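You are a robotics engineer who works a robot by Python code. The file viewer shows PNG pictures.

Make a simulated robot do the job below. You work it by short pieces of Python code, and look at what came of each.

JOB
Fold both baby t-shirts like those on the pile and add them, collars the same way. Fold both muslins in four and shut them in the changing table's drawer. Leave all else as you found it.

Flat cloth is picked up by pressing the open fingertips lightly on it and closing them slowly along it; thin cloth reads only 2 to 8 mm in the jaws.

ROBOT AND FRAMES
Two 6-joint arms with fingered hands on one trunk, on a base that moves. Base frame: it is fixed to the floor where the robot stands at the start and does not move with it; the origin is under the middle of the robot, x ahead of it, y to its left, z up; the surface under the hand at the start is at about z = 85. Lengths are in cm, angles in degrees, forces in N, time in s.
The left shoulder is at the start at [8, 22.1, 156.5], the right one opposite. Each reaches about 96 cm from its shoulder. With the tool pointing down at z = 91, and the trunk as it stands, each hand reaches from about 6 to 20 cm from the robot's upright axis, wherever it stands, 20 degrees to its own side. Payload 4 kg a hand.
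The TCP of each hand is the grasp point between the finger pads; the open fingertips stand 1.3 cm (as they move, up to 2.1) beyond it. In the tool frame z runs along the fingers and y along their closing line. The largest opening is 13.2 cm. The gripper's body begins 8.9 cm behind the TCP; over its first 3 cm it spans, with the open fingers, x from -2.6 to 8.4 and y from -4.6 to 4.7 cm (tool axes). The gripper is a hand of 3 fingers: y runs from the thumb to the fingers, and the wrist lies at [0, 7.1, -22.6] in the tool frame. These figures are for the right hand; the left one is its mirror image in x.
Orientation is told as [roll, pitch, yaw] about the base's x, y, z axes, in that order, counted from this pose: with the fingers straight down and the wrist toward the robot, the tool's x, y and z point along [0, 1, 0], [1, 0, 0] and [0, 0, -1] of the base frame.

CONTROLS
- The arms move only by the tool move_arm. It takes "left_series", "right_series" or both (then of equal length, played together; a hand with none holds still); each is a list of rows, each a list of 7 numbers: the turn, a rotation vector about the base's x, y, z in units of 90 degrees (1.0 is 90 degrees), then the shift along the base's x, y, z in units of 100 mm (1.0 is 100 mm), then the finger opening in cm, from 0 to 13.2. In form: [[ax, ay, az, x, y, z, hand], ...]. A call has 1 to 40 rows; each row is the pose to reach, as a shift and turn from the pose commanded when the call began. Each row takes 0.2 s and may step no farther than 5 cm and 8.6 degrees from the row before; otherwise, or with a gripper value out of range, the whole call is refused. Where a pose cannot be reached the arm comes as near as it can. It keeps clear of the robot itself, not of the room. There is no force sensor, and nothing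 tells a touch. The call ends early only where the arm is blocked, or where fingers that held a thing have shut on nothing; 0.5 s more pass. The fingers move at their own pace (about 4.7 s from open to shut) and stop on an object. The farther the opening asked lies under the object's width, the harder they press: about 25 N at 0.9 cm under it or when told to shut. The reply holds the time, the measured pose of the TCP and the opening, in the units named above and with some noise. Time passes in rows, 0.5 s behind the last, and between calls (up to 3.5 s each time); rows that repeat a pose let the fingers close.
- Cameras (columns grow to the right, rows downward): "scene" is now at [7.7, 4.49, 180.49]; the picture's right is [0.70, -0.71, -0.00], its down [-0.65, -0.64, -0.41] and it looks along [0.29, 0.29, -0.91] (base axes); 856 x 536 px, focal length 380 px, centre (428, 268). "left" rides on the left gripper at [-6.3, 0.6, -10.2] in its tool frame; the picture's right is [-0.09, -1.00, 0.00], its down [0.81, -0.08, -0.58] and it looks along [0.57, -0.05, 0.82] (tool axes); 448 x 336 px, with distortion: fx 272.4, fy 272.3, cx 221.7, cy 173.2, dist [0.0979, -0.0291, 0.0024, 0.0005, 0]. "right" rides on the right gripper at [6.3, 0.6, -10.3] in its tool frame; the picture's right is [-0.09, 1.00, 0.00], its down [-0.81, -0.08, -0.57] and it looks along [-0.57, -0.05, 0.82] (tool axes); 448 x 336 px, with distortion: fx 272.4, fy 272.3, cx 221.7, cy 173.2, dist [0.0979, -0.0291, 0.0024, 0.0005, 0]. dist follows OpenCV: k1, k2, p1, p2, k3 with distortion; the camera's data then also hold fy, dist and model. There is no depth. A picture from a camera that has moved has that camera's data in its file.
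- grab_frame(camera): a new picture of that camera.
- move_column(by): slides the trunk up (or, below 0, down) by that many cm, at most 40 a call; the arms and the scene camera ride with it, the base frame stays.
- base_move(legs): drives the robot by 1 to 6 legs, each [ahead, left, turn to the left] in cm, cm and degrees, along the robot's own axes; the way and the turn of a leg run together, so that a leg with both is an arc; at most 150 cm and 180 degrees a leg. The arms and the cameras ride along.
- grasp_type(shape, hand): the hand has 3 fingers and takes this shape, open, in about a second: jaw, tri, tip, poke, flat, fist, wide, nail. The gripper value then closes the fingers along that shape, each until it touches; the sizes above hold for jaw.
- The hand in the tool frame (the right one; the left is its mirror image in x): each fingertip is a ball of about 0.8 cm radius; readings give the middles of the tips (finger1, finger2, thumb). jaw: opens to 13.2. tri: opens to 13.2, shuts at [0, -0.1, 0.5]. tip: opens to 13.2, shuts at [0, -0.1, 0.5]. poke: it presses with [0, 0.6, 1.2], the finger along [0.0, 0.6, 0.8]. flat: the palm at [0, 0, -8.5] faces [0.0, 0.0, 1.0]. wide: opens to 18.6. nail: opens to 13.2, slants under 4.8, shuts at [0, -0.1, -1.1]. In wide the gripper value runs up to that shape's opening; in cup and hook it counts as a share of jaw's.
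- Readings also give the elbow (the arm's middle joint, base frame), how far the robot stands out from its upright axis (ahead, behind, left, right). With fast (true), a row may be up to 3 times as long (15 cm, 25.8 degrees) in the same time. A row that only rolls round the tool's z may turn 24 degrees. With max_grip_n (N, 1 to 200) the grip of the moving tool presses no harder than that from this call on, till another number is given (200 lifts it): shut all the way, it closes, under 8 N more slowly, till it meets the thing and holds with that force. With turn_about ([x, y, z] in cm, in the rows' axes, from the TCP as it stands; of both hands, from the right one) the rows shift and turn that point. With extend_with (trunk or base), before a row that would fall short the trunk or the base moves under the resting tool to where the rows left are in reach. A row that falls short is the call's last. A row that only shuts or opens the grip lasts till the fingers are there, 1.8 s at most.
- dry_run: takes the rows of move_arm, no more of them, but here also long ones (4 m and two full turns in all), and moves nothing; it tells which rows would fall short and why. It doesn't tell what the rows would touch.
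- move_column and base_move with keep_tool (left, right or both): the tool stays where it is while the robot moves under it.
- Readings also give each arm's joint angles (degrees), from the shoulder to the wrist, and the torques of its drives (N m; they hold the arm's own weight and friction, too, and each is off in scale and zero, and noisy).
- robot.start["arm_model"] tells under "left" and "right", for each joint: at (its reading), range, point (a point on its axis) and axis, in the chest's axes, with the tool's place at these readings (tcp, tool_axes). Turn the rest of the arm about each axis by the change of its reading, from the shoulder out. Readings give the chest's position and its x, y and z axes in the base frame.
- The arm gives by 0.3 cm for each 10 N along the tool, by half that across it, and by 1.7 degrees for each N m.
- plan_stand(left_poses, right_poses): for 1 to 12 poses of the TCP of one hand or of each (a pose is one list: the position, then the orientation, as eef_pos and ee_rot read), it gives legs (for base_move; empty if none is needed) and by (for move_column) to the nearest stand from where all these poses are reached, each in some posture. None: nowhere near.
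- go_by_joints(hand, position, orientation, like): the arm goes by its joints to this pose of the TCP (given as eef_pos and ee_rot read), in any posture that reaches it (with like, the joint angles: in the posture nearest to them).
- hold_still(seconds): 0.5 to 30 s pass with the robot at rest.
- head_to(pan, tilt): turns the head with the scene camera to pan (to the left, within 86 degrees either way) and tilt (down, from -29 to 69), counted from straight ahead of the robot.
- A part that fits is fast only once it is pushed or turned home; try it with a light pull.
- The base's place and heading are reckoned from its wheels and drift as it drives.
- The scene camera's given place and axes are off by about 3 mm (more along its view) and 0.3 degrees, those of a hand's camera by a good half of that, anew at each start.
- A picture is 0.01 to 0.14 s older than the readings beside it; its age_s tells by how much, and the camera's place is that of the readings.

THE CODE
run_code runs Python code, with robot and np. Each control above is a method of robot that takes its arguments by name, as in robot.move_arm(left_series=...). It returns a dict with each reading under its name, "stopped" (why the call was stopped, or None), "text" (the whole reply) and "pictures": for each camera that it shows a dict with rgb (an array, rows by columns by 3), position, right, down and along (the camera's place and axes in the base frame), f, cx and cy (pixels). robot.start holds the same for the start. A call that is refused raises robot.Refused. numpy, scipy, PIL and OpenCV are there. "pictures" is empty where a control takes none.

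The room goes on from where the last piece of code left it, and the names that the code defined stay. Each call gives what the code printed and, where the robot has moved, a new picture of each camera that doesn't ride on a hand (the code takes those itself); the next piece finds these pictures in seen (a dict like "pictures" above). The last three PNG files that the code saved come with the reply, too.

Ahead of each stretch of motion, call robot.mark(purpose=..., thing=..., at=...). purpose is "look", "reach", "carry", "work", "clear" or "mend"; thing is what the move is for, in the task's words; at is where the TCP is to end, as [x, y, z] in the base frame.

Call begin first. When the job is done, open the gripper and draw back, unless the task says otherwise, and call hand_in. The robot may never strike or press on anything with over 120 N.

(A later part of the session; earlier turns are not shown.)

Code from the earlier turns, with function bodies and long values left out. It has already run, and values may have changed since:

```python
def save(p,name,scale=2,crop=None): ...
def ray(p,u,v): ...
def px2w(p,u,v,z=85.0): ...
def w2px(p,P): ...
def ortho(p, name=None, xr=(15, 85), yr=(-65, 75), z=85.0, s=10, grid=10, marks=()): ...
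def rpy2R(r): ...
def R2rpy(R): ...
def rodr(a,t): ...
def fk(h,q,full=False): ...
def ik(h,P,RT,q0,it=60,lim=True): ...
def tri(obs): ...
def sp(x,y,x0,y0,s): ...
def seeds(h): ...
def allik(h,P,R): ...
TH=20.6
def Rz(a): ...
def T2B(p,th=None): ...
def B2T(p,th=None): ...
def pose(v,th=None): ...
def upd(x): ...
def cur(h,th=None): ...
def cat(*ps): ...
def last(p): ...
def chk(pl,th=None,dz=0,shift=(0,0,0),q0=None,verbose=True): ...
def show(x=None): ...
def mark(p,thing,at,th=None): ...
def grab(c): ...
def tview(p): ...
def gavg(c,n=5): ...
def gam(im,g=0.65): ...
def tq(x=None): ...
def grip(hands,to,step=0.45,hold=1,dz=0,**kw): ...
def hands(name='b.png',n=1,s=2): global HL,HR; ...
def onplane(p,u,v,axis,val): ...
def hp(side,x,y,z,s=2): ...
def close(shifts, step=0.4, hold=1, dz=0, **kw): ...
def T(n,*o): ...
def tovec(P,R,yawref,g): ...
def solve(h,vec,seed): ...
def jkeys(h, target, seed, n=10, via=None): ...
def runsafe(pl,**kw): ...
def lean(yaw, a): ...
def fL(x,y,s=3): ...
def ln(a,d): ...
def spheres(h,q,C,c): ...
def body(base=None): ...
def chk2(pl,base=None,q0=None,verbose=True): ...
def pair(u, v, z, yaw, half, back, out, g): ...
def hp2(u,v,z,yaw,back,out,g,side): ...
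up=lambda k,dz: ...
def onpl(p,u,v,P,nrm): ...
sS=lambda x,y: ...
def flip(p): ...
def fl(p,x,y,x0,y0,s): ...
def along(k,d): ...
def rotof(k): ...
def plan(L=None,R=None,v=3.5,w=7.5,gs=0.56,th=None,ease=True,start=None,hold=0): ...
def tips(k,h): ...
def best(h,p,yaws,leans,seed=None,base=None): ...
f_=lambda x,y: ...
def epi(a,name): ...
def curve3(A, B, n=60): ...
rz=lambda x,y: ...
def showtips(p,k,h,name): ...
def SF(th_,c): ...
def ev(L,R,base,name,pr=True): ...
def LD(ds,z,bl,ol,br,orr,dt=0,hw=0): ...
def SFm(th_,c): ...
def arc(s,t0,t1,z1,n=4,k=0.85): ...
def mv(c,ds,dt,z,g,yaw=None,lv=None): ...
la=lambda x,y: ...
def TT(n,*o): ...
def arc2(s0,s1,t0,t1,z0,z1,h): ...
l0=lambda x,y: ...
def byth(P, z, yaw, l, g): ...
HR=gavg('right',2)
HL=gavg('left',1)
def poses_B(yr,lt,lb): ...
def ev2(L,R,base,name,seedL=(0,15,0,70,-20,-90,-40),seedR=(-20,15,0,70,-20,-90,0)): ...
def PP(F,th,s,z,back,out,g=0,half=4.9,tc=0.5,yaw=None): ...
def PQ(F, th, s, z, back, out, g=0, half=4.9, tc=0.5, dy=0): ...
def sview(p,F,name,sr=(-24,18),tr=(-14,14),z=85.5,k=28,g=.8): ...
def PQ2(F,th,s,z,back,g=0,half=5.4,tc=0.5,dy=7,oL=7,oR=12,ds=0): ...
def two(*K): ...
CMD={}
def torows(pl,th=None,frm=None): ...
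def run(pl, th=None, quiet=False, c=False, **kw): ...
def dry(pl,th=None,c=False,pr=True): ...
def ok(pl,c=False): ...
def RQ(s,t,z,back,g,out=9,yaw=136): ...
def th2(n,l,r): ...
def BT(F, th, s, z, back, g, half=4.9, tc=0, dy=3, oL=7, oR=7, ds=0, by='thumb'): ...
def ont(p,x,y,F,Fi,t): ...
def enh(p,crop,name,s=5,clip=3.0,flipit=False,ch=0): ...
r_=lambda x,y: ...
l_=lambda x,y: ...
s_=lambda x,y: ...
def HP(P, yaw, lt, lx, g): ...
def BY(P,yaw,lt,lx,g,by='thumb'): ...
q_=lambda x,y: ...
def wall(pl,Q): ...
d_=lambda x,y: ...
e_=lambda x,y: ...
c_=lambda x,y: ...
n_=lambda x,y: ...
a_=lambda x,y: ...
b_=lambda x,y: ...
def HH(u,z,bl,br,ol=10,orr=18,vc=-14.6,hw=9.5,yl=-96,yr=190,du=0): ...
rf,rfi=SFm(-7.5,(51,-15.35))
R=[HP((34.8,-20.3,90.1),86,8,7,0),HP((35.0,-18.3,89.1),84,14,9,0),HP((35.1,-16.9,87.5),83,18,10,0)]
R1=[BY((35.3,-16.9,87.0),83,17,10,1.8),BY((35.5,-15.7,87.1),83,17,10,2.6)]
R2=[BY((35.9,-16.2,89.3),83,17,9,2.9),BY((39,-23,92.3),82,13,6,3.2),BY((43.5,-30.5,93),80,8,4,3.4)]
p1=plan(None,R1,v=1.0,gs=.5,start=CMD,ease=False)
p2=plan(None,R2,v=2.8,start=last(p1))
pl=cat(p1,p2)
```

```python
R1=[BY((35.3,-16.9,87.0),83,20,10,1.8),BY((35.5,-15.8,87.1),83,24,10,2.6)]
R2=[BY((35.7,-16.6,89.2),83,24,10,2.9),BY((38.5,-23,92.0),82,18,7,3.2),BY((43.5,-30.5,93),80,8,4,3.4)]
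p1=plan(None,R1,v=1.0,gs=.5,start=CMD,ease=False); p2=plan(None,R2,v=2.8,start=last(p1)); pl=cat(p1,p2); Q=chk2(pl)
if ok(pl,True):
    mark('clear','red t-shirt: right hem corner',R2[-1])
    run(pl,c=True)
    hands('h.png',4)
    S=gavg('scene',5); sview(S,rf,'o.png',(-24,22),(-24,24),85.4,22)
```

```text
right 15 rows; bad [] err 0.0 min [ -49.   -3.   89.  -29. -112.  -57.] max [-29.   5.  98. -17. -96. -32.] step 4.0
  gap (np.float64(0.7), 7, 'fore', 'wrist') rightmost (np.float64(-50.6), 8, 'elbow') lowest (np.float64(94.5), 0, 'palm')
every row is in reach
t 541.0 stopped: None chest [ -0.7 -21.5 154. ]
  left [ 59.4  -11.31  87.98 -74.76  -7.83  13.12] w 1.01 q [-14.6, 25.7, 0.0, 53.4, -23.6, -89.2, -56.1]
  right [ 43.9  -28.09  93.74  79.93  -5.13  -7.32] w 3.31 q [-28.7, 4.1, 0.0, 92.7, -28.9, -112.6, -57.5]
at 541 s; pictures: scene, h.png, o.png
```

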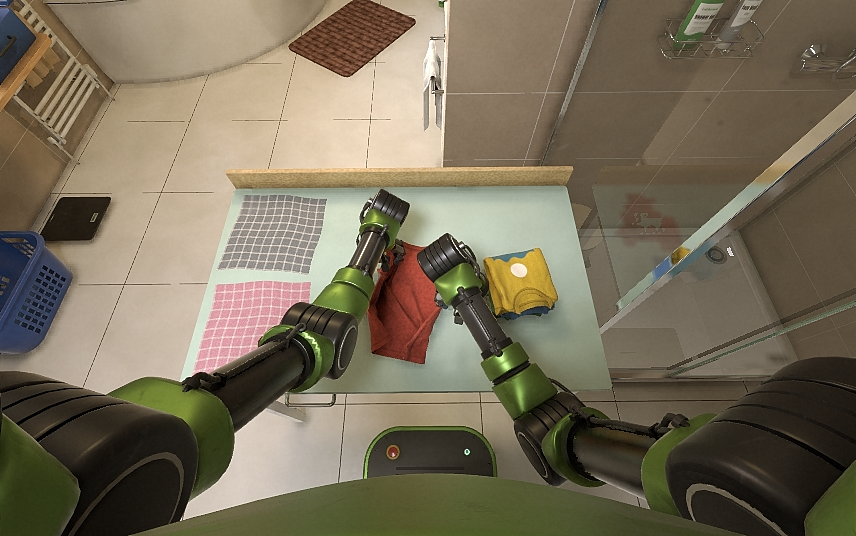

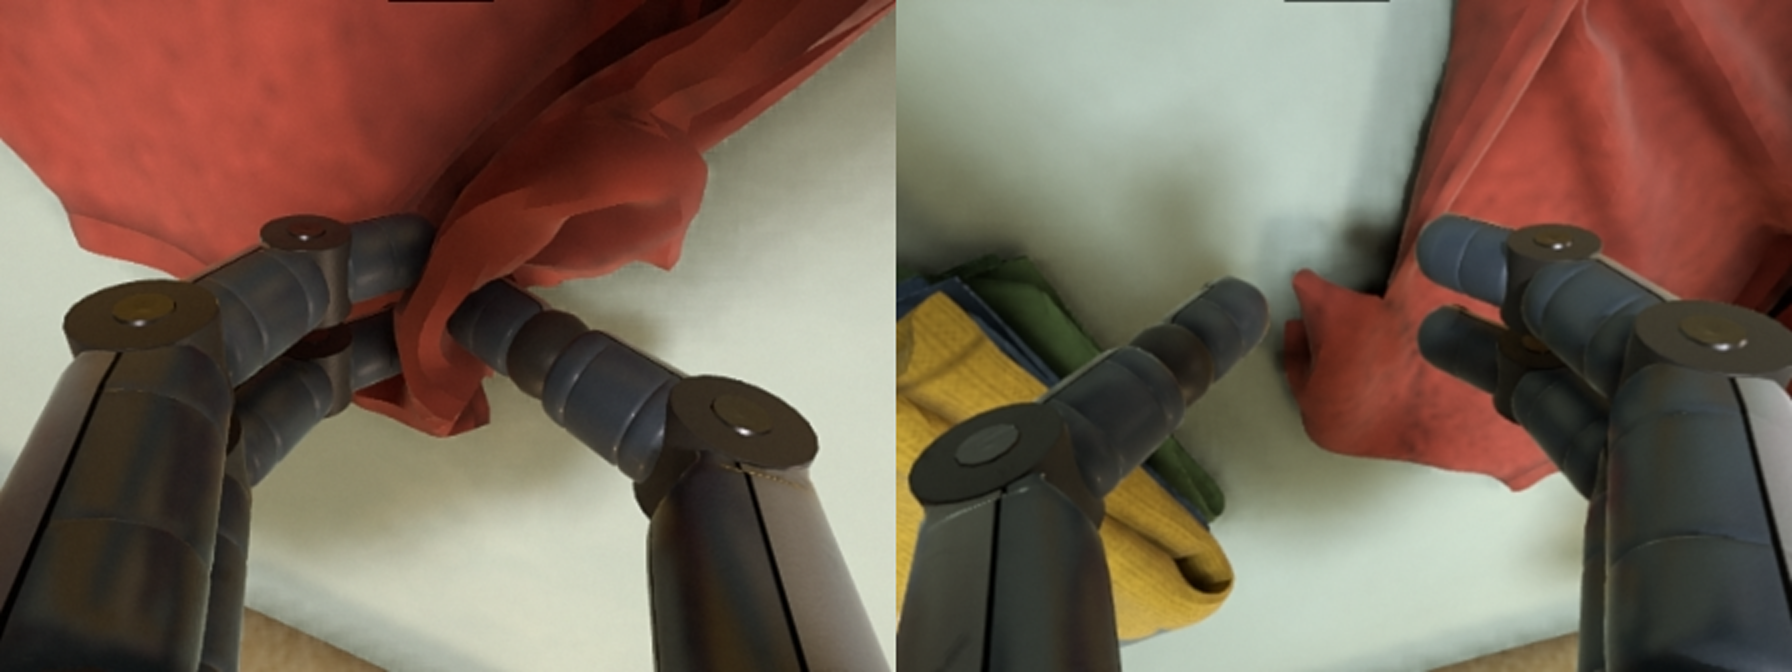

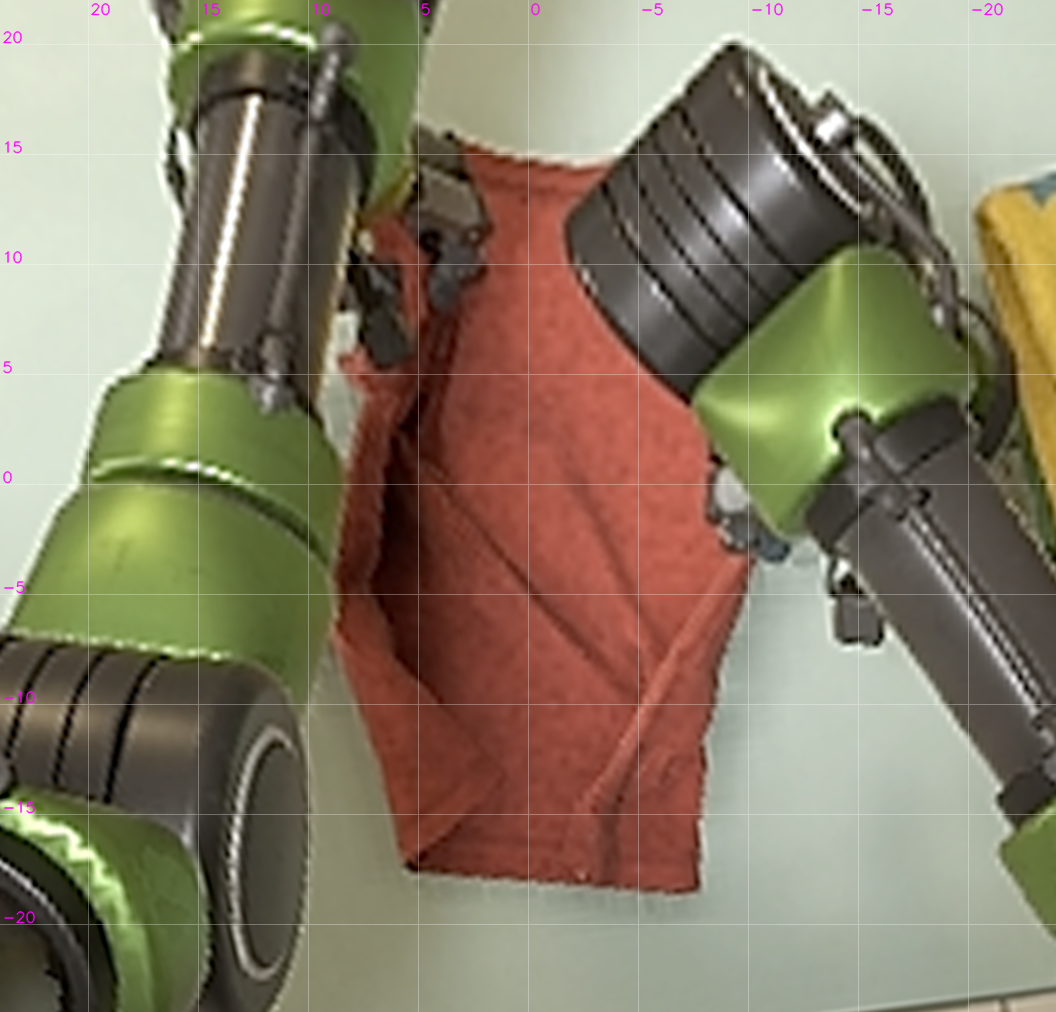

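```python
print(tips(CMD['left'],'left'))
L1=[BY((59.2,-11.3,87.5),-80,14,-4,2.4),BY((58.9,-13.0,87.45),-86,14,-4,2.9),BY((58.7,-14.6,87.35),-90,14,-4,3.1)]
L2=[BY((58.4,-14.7,89.3),-92,14,-4,3.2),BY((56.5,-10.5,92.0),-95,11,-4,3.5)]
p1=plan(L1,None,v=1.0,gs=.55,start=CMD,ease=False); p2=plan(L2,None,v=2.2,start=last(p1)); pl=cat(p1,p2); Q=chk2(pl)
if ok(pl,True):
    mark('clear','red t-shirt: left sleeve',L2[-1])
    run(pl,c=True)
    hands('h.png',4)
    enh(HL,(30,60,400,336),'a.png',3,flipit=True)
    S=gavg('scene',5); sview(S,rf,'o.png',(-24,22),(-24,24),85.4,22)
```

```text
[[ 60.8 -11.8  87.8]
 [ 58.5 -12.5  87.6]
 [ 59.3 -10.6  87.4]]
left 14 rows; bad [] err 0.0 min [-20.  19.  51. -29. -94. -76.] max [-14.  28.  72. -23. -85. -57.] step 7.0
  gap (np.float64(-0.8), 10, 'fore', 'wrist') rightmost (np.float64(-49.7), 0, 'upper') lowest (np.float64(95.4), 0, 'palm')
every row is in reach
t 544.2 stopped: None chest [ -0.7 -21.5 154. ]
  left [ 56.23 -13.06  92.93 -94.69  -3.33  11.32] w 3.35 q [-18.8, 18.5, 0.0, 72.6, -29.1, -94.3, -75.7]
  right [ 43.91 -28.04  93.77  79.92  -5.23  -7.3 ] w 3.31 q [-28.7, 4.2, 0.0, 92.7, -29.0, -112.6, -57.5]
at 544 s; pictures: scene, h.png, a.png, o.png
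```

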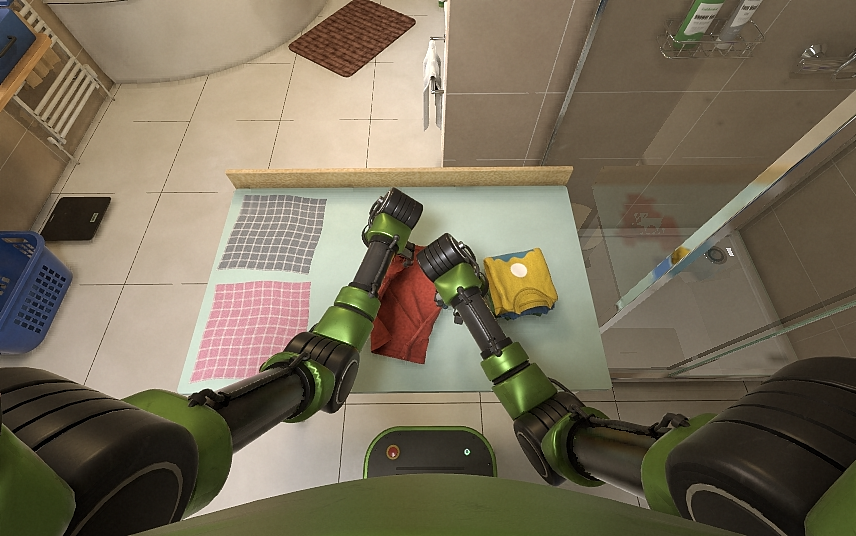

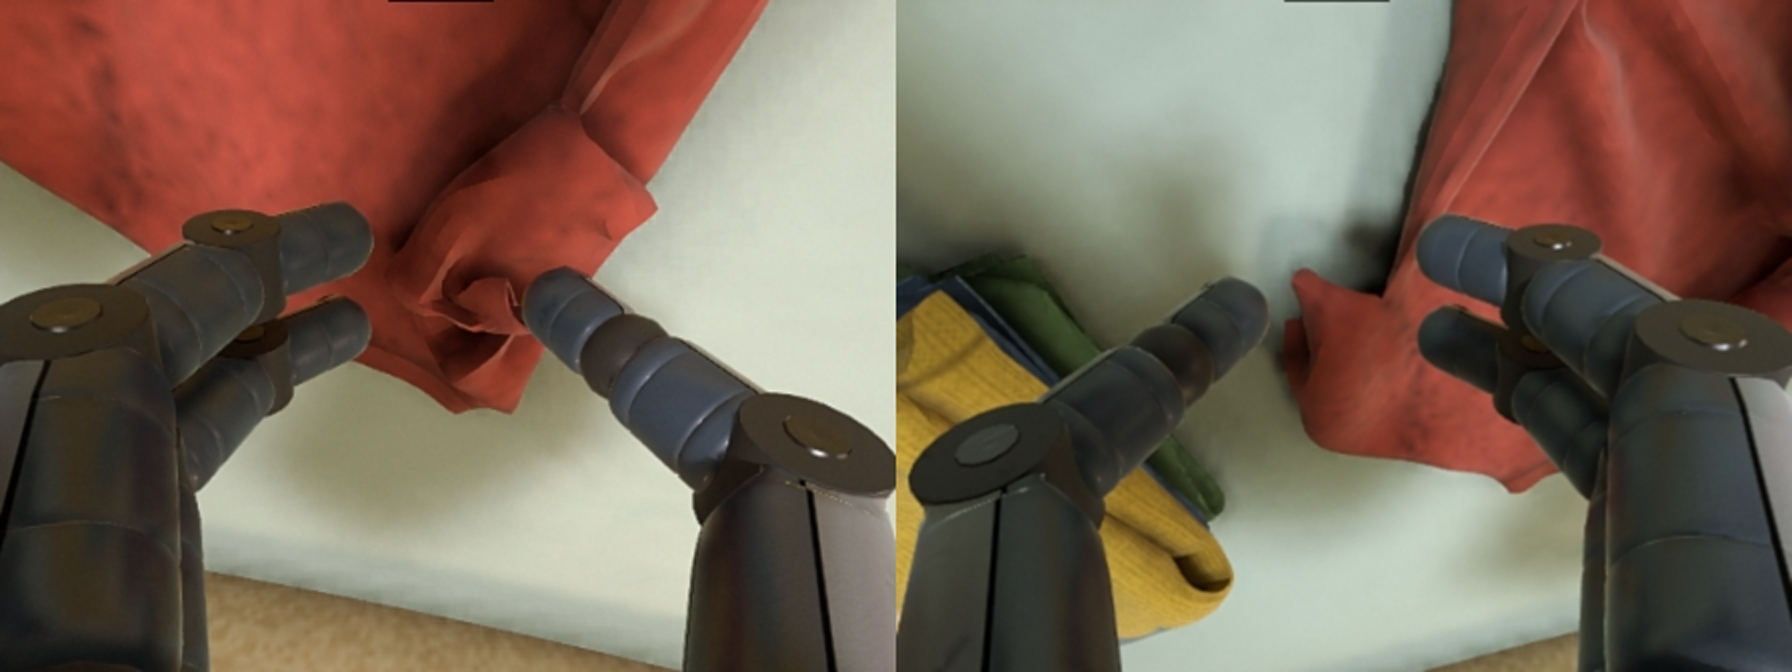

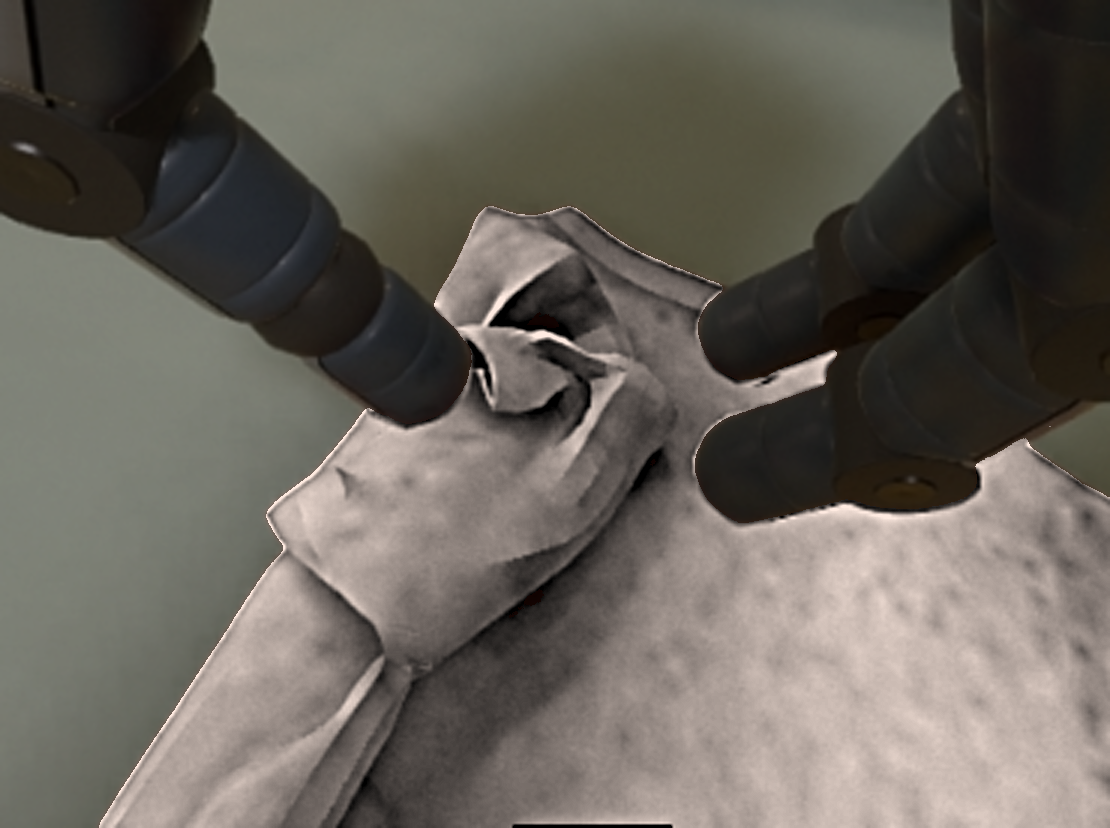

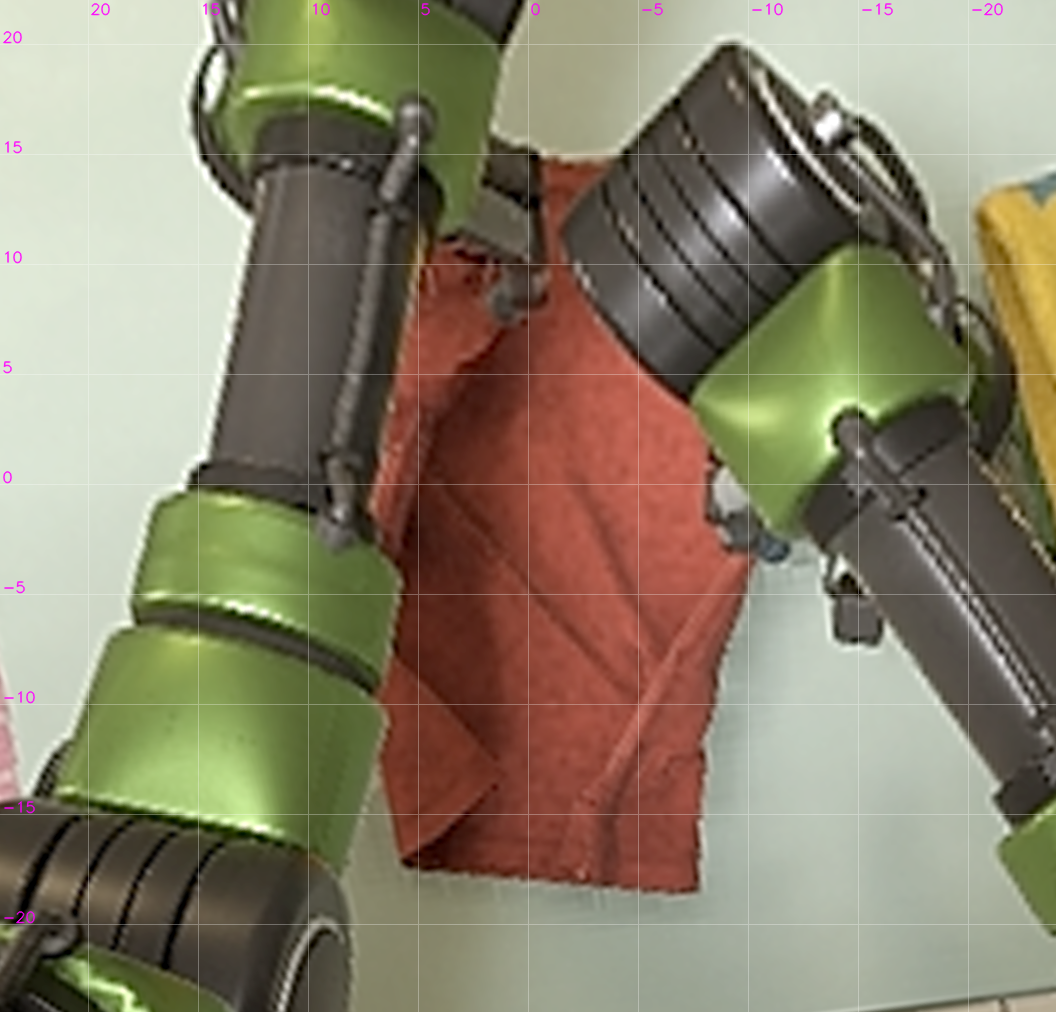

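```python
for n,x,y in [('collarL',455,413),('shoulderL',513,414),('fold',543,345),('cuffcorner',657,208),('cuffmid',598,270),('armpit',562,105),('fold2',648,180),('fold3',765,5),('rollin',385,275),('cufftop',520,285)]:
    print(n,hp('l',x,y,85.4)[:2],hp('l',x,y,86.4)[:2],hp('l',x,y,87.4)[:2])
for n,x,y in [('collarR',1513,491),('sleevetop',1325,450),('cuffc',1303,270),('cuffout',1285,350),('armpitR',1385,297),('edge',1410,200),('edge',1452,10)]:
    print(n,hp('r',x,y,85.4)[:2],hp('r',x,y,86.4)[:2],hp('r',x,y,87.4)[:2])
print('hemL',rf(-17.2,5.7),'hemR',rf(-18.5,-7.7))
sview(HL,rf,'o.png',(-5,19),(-12,12),86.0,42)
sview(HR,rf,'o2.png',(-10,19),(-24,6),85.7,36)
```

```text
collarL [ 67. -14.] [ 65.9 -13.8] [ 64.9 -13.7]
shoulderL [ 66.5 -11.4] [ 65.5 -11.4] [ 64.5 -11.4]
fold [ 62.5 -10.6] [ 61.7 -10.6] [ 61.  -10.7]
cuffcorner [56.6 -7.8] [56.2 -8. ] [55.8 -8.2]
cuffmid [59.  -9.1] [58.4 -9.3] [57.8 -9.4]
armpit [ 53.7 -11.1] [ 53.5 -11.1] [ 53.2 -11.1]
fold2 [55.7 -8.3] [55.4 -8.4] [55.  -8.6]
fold3 [51.3 -6.7] [51.2 -6.9] [51.1 -7.2]
rollin [ 60.1 -16.9] [ 59.5 -16.5] [ 58.8 -16.2]
cufftop [ 59.9 -11.7] [ 59.3 -11.7] [ 58.7 -11.7]
collarR [ 65.4 -22.3] [ 63.8 -22.6] [ 62.3 -22.9]
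sleevetop [ 57.6 -31.3] [ 56.4 -31.1] [ 55.3 -30.9]
cuffc [ 47.4 -29.2] [ 46.8 -29.2] [ 46.3 -29.1]
cuffout [ 50.8 -31.1] [ 50.1 -30.9] [ 49.3 -30.7]
armpitR [ 49.8 -26.5] [ 49.1 -26.6] [ 48.3 -26.6]
edge [ 46.  -24.8] [ 45.5 -24.9] [ 45.  -25.1]
edge [ 40.8 -22.6] [ 40.6 -22.9] [ 40.4 -23.1]
hemL [34.69114768 -7.45371378] hemR [ 31.65321838 -20.56939088]
at 544 s; pictures: o.png, o2.png
```

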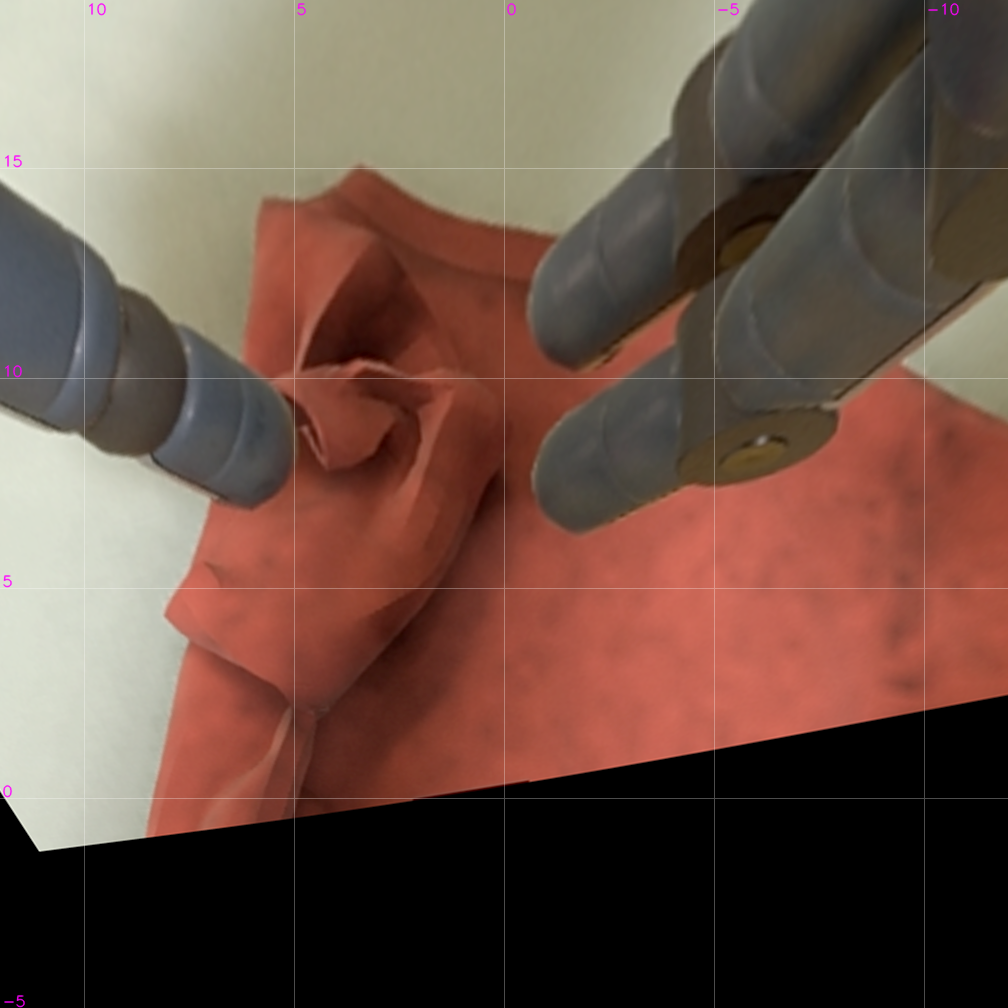

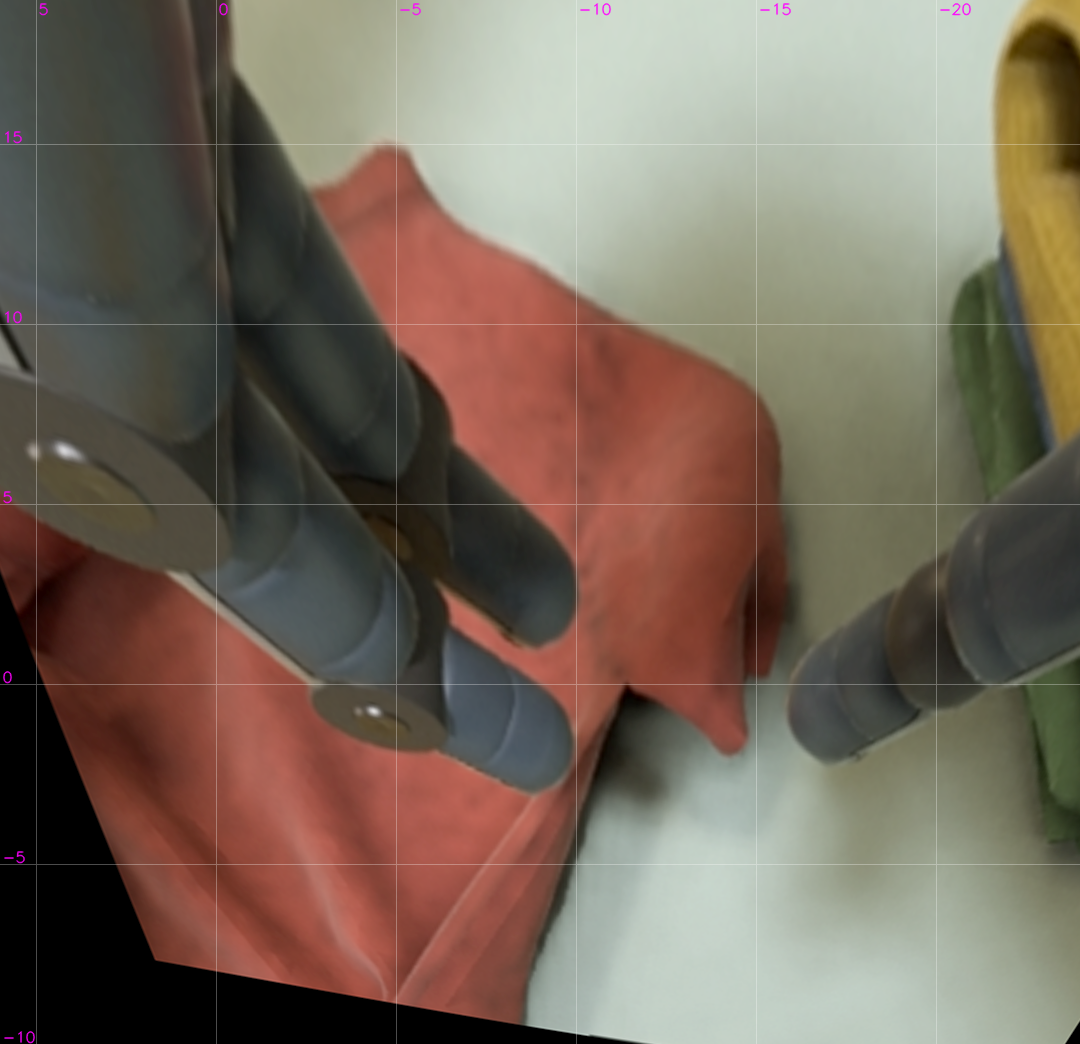

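```python
rf,rfi=SFm(-10.5,(51,-15.7))
Rh=HP((*rf(3.8,-14.1),90.0),79.5,2,3,3.6)
Lh=BY((*rf(-3,17),91.5),-100,12,-3,4.0)
L=[BY((54,-5,92.5),-97,12,-3,3.7),Lh]
R=[HP((48,-29.5,92.8),80,6,4,3.5),Rh]
pl=plan(L,R,v=2.6); Q=chk2(pl)
if ok(pl):
    mark('reach','red t-shirt: right sleeve',Rh)
    run(pl)
    hands('h.png',4)
    enh(HR,(80,60,380,336),'a.png',4,flipit=True)
    S=gavg('scene',5); sview(S,rf,'o.png',(-24,22),(-24,24),85.4,22)
```

```text
left 7 rows; bad [] err 0.0 min [-17.   6.  74. -29. -94. -95.] max [ -5.  18.  88. -28. -89. -78.] step 4.0
right 7 rows; bad [] err 0.0 min [ -28.    6.   66.  -33. -112.  -59.] max [ -24.   19.   90.  -29. -104.  -57.] step 6.0
  gap (np.float64(1.0), 0, 'fore', 'wrist') rightmost (np.float64(-49.7), 0, 'upper') lowest (np.float64(97.7), 6, 'palm')
every row is in reach
t 546.1 stopped: None chest [ -0.7 -21.5 154. ]
  left [ 50.64  -1.04  92.45 -99.89  -0.73  12.42] w 3.82 q [-4.8, 5.9, 0.0, 88.8, -27.6, -89.3, -94.9]
  right [ 52.17 -30.21  89.96  79.65  -3.31  -1.43] w 3.49 q [-23.8, 18.3, 0.0, 66.8, -33.3, -103.9, -57.5]
at 546 s; pictures: scene, h.png, a.png, o.png
```

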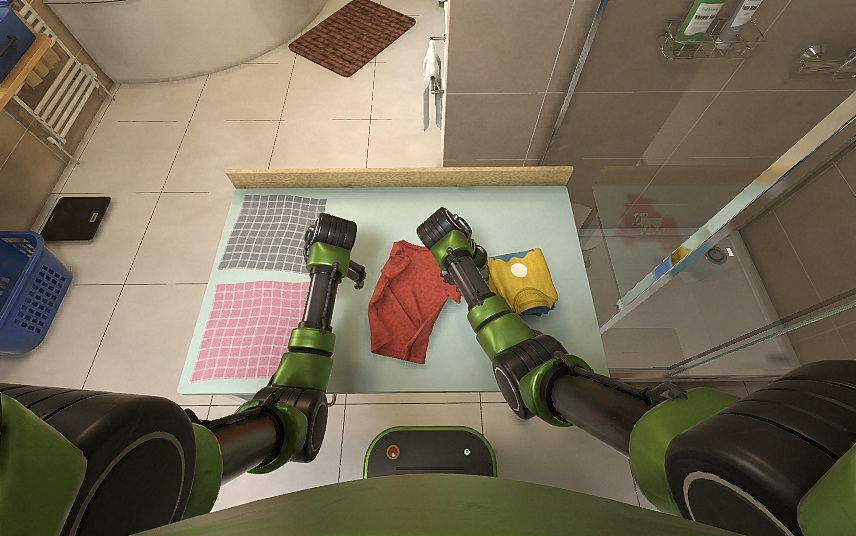

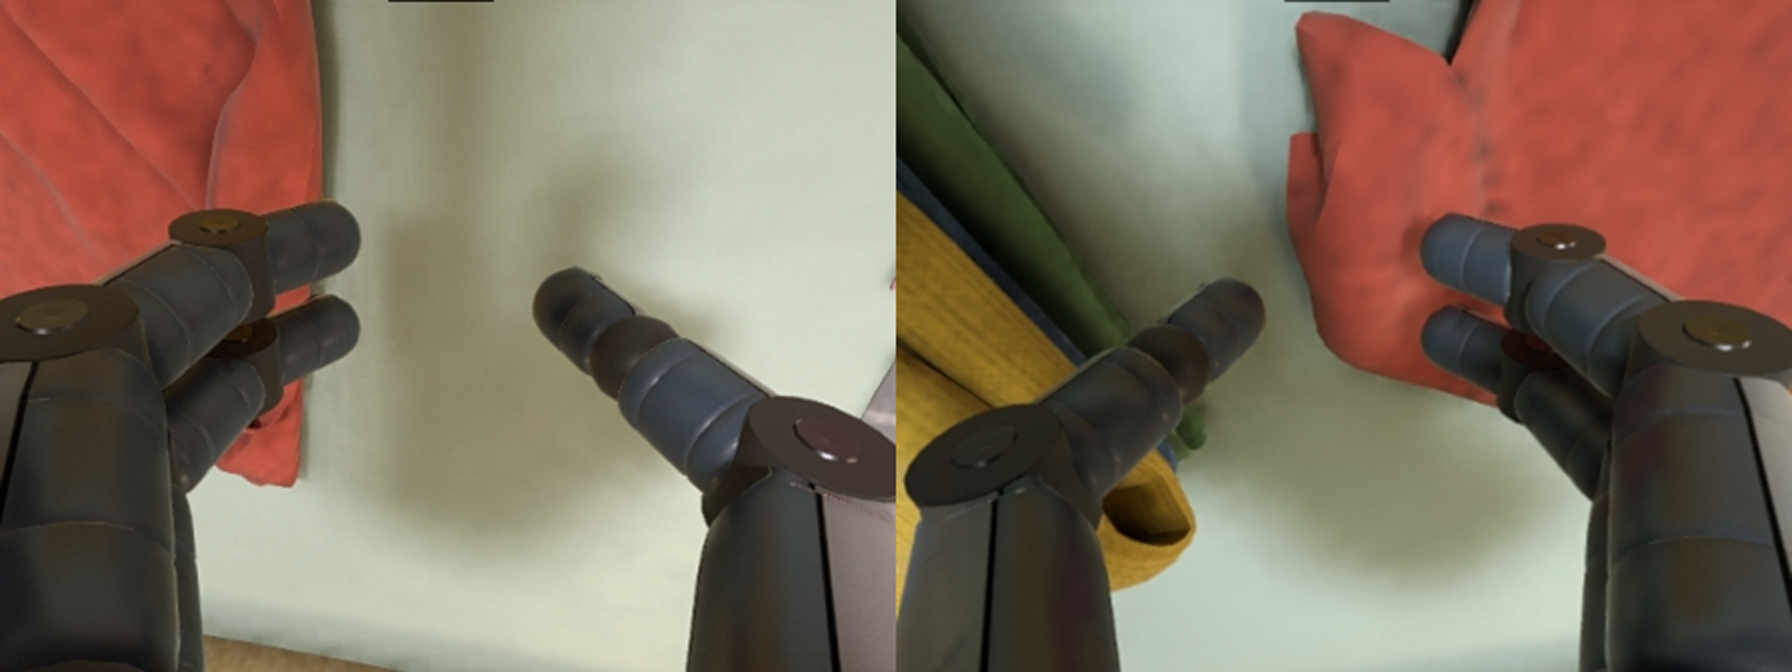

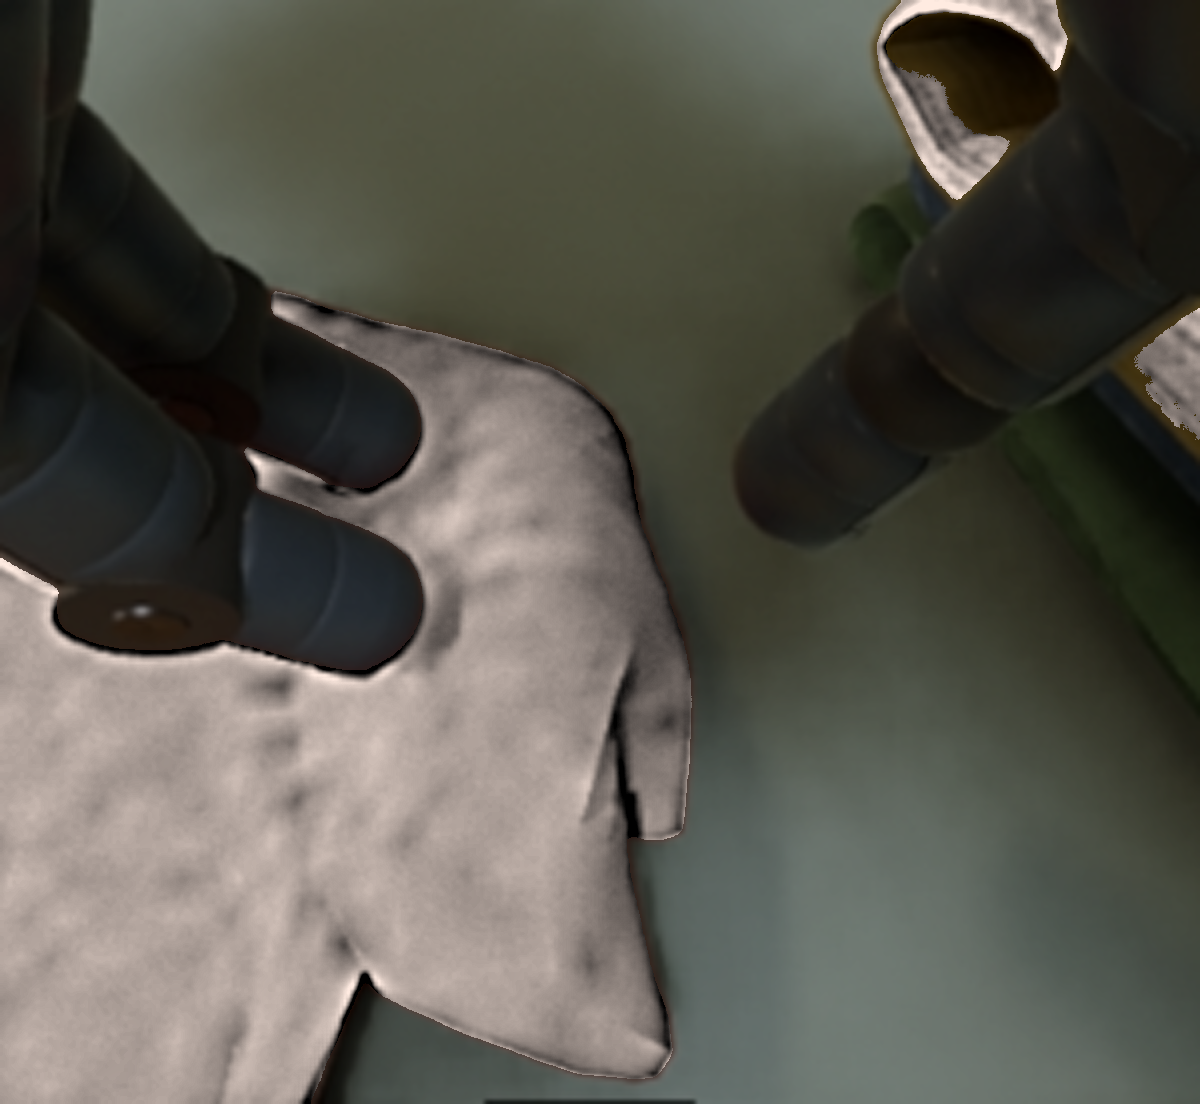

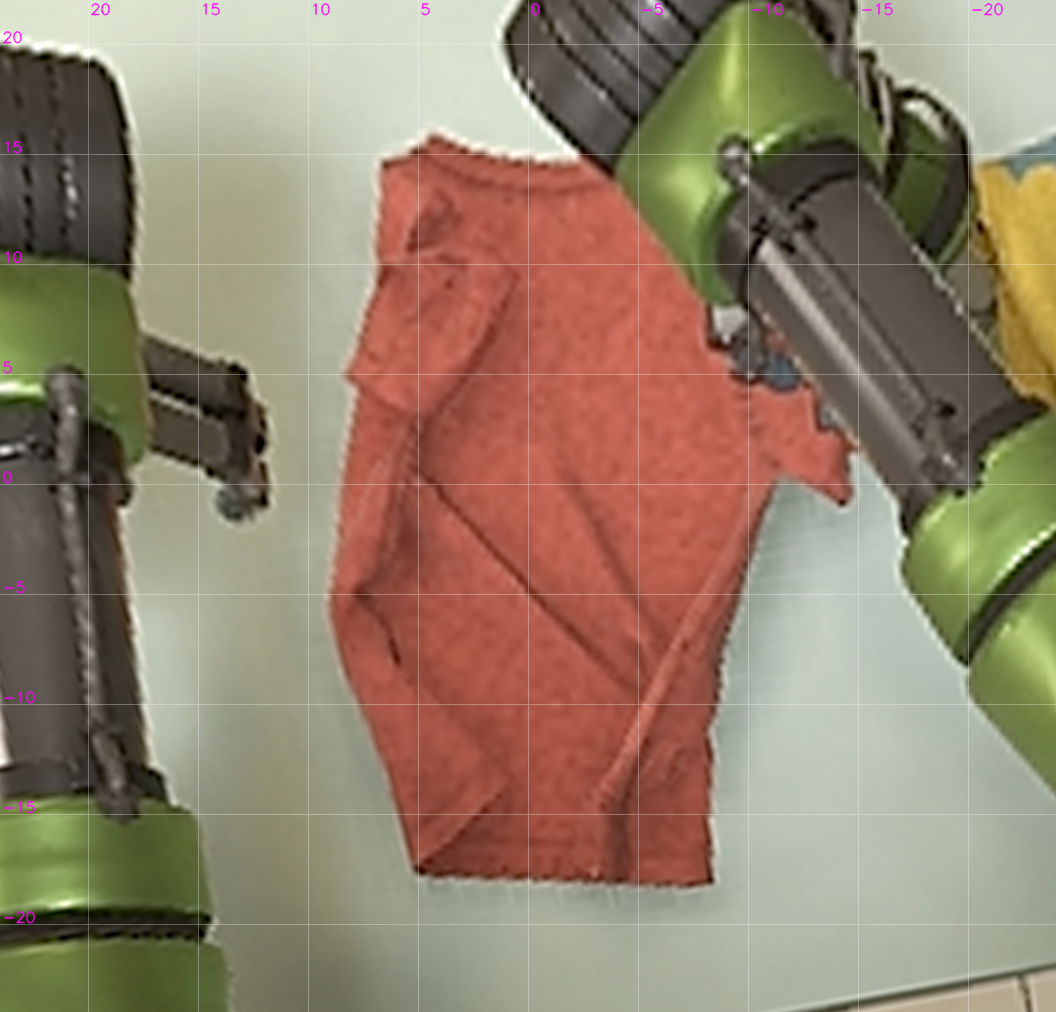

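```python
for n,x,y in [('corner',1300,18),('e1',1308,110),('tab',1292,135),('e2',1287,200),('e3',1310,290),('top',1335,355),('top2',1430,388),('armpit',1449,63),('seam',1488,180),('green',1130,335),('green2',1205,440)]:
    print(n,rfi(hp('r',x,y,85.2)),rfi(hp('r',x,y,86.2)),rfi(hp('r',x,y,87.2)))
print('yellow',[rfi(hp('r',x,y,90)) for x,y in[(900,195),(1060,370),(1195,520)]])
sview(HR,rf,'o2.png',(-4,16),(-24,-4),85.8,50)
print([rfi(t) for t in tips(cur('right'),'right')])
```

```text
corner [ -1.1 -14.3] [ -1.2 -14.4] [ -1.4 -14.3]
e1 [  0.9 -14.5] [  0.5 -14.4] [  0.3 -14.4]
tab [  1.3 -14.9] [  1.  -14.9] [  0.8 -14.8]
e2 [  3.  -15.3] [  2.6 -15.3] [  2.3 -15.1]
e3 [  6.  -15.1] [  5.4 -15. ] [  4.8 -14.9]
top [  8.8 -14.5] [  8.  -14.5] [  7.2 -14.4]
top2 [ 10.7 -11.2] [  9.8 -11.4] [  8.9 -11.6]
armpit [  0.1 -11. ] [ -0.1 -11.1] [ -0.3 -11.4]
seam [ 3.1 -9.7] [  2.7 -10. ] [  2.3 -10.3]
green [  7.2 -21. ] [  6.5 -20.6] [  5.8 -20.1]
green2 [ 12.3 -19.9] [ 11.3 -19.5] [ 10.2 -19.1]
yellow [array([  0.3, -21.6]), array([  4.6, -20.5]), array([ 10.6, -19. ])]
[array([  2.6, -11.4]), array([  5. , -11.5]), array([  3.8, -16.7])]
at 546 s; pictures: o2.png
```

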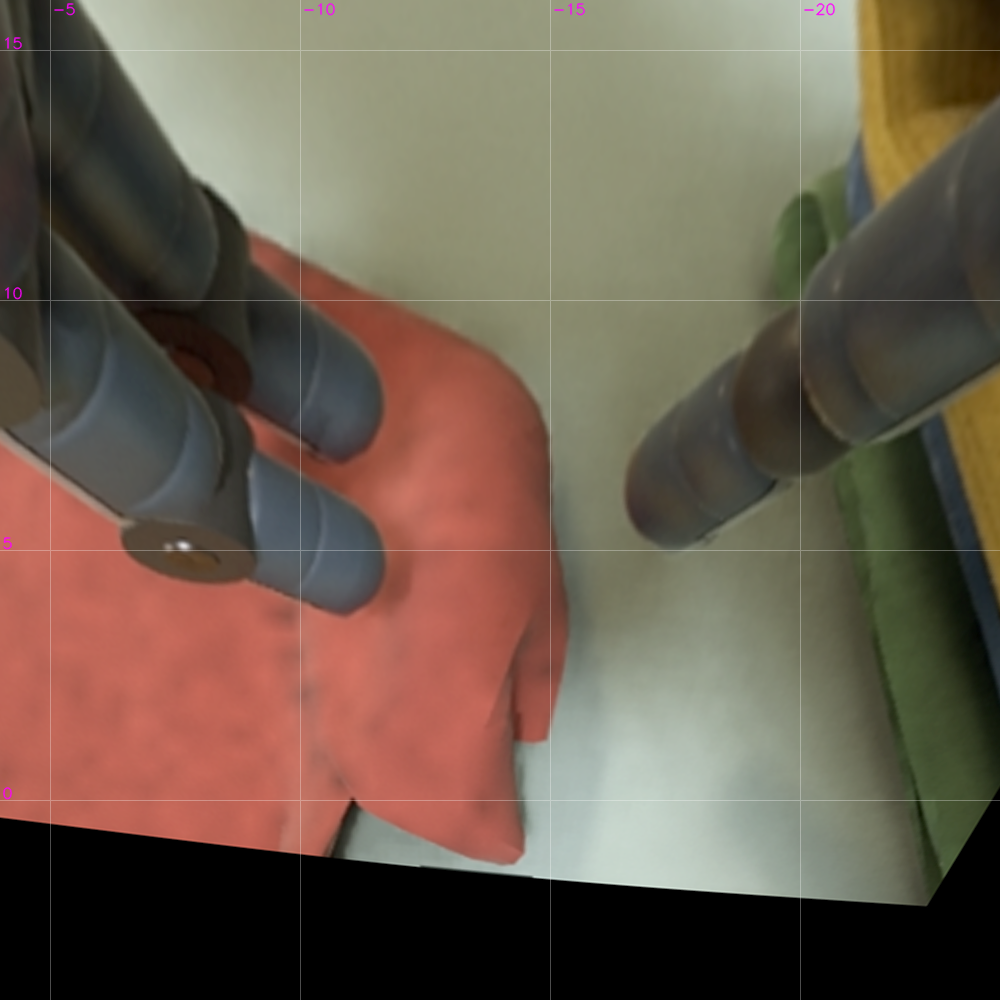

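```python
P,R_=pose(cur('right')); Pt=B2T(P); Rt=Rz(TH).T@R_
for n,x,y,xx in [('disc',985,447,1.0),('disc outer',905,480,1.0),('mid joint',1170,360,.3),('link outer',1045,402,0),('f disc',1722,335,2.2),('f outer',1792,350,2.2)]:
    d=ray(HR,*sp(x-896,y,0,0,2)); o=np.array(HR['position']); o_=Rt.T@(o-Pt); d_=Rt.T@d; print(n,(o_+d_*(xx-o_[0])/d_[0]).round(1))
```

```text
disc [ 1.  -5.  -4.5]
disc outer [ 1.  -5.8 -5. ]
mid joint [ 0.3 -3.3 -1.7]
link outer [ 0.  -5.6 -2.3]
f disc [ 2.2  4.6 -4.8]
f outer [ 2.2  5.1 -5.1]
at 546 s; pictures: none, as the robot has not moved
```

```python
Rp=HP((*rf(3.4,-14.2),86.3),79.5,0,1,2.6)
pl=plan(None,[up(Rp,1.8),Rp],v=1.3)
mark('reach','red t-shirt: right sleeve',Rp)
run(pl); 
hands('a.png',2)
Rc=HP((*rf(3.4,-13.2),86.33),79.5,0,1,0)
pl=plan(None,[Rc],gs=0.4,start=CMD,ease=False,hold=1)
run(pl,c=True); tq()
hands('h.png',3); enh(HR,(80,60,380,336),'b.png',4,flipit=True)
```

```text
t 547.6 stopped: None chest [ -0.8 -21.5 154. ]
  left [ 50.58  -1.03  92.45 -99.89  -0.73  12.42] w 3.82 q [-4.8, 6.0, 0.0, 88.7, -27.6, -89.3, -94.9]
  right [ 51.84 -30.21  86.62  79.5   -1.31   0.04] w 2.59 q [-24.2, 21.6, 0.0, 55.6, -33.0, -99.8, -54.0]
t 549.8 stopped: None chest [ -0.7 -21.5 154. ]
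  left [ 50.61  -1.04  92.46 -99.89  -0.73  12.42] w 3.82 q [-4.8, 5.9, 0.0, 88.8, -27.6, -89.4, -94.9]
  right [ 51.98 -29.36  86.44  79.5   -1.18   0.22] w 1.12 q [-25.1, 22.9, 0.0, 53.4, -32.7, -99.6, -52.8]
    left tq [0.19, 9.49, 0.26, 9.95, -0.34, 0.06, 0.1] tips [[-1.25, 2.7, 0.5], [1.22, 2.88, 0.5], [-0.01, -2.9, 0.39]]
    right tq [-1.35, 14.09, -0.26, 6.48, -0.23, 0.02, -0.03] tips [[1.2, 0.81, 0.19], [-1.18, 0.69, 0.18], [0.05, -0.53, 0.07]]
at 551 s; pictures: scene, a.png, h.png, b.png
```

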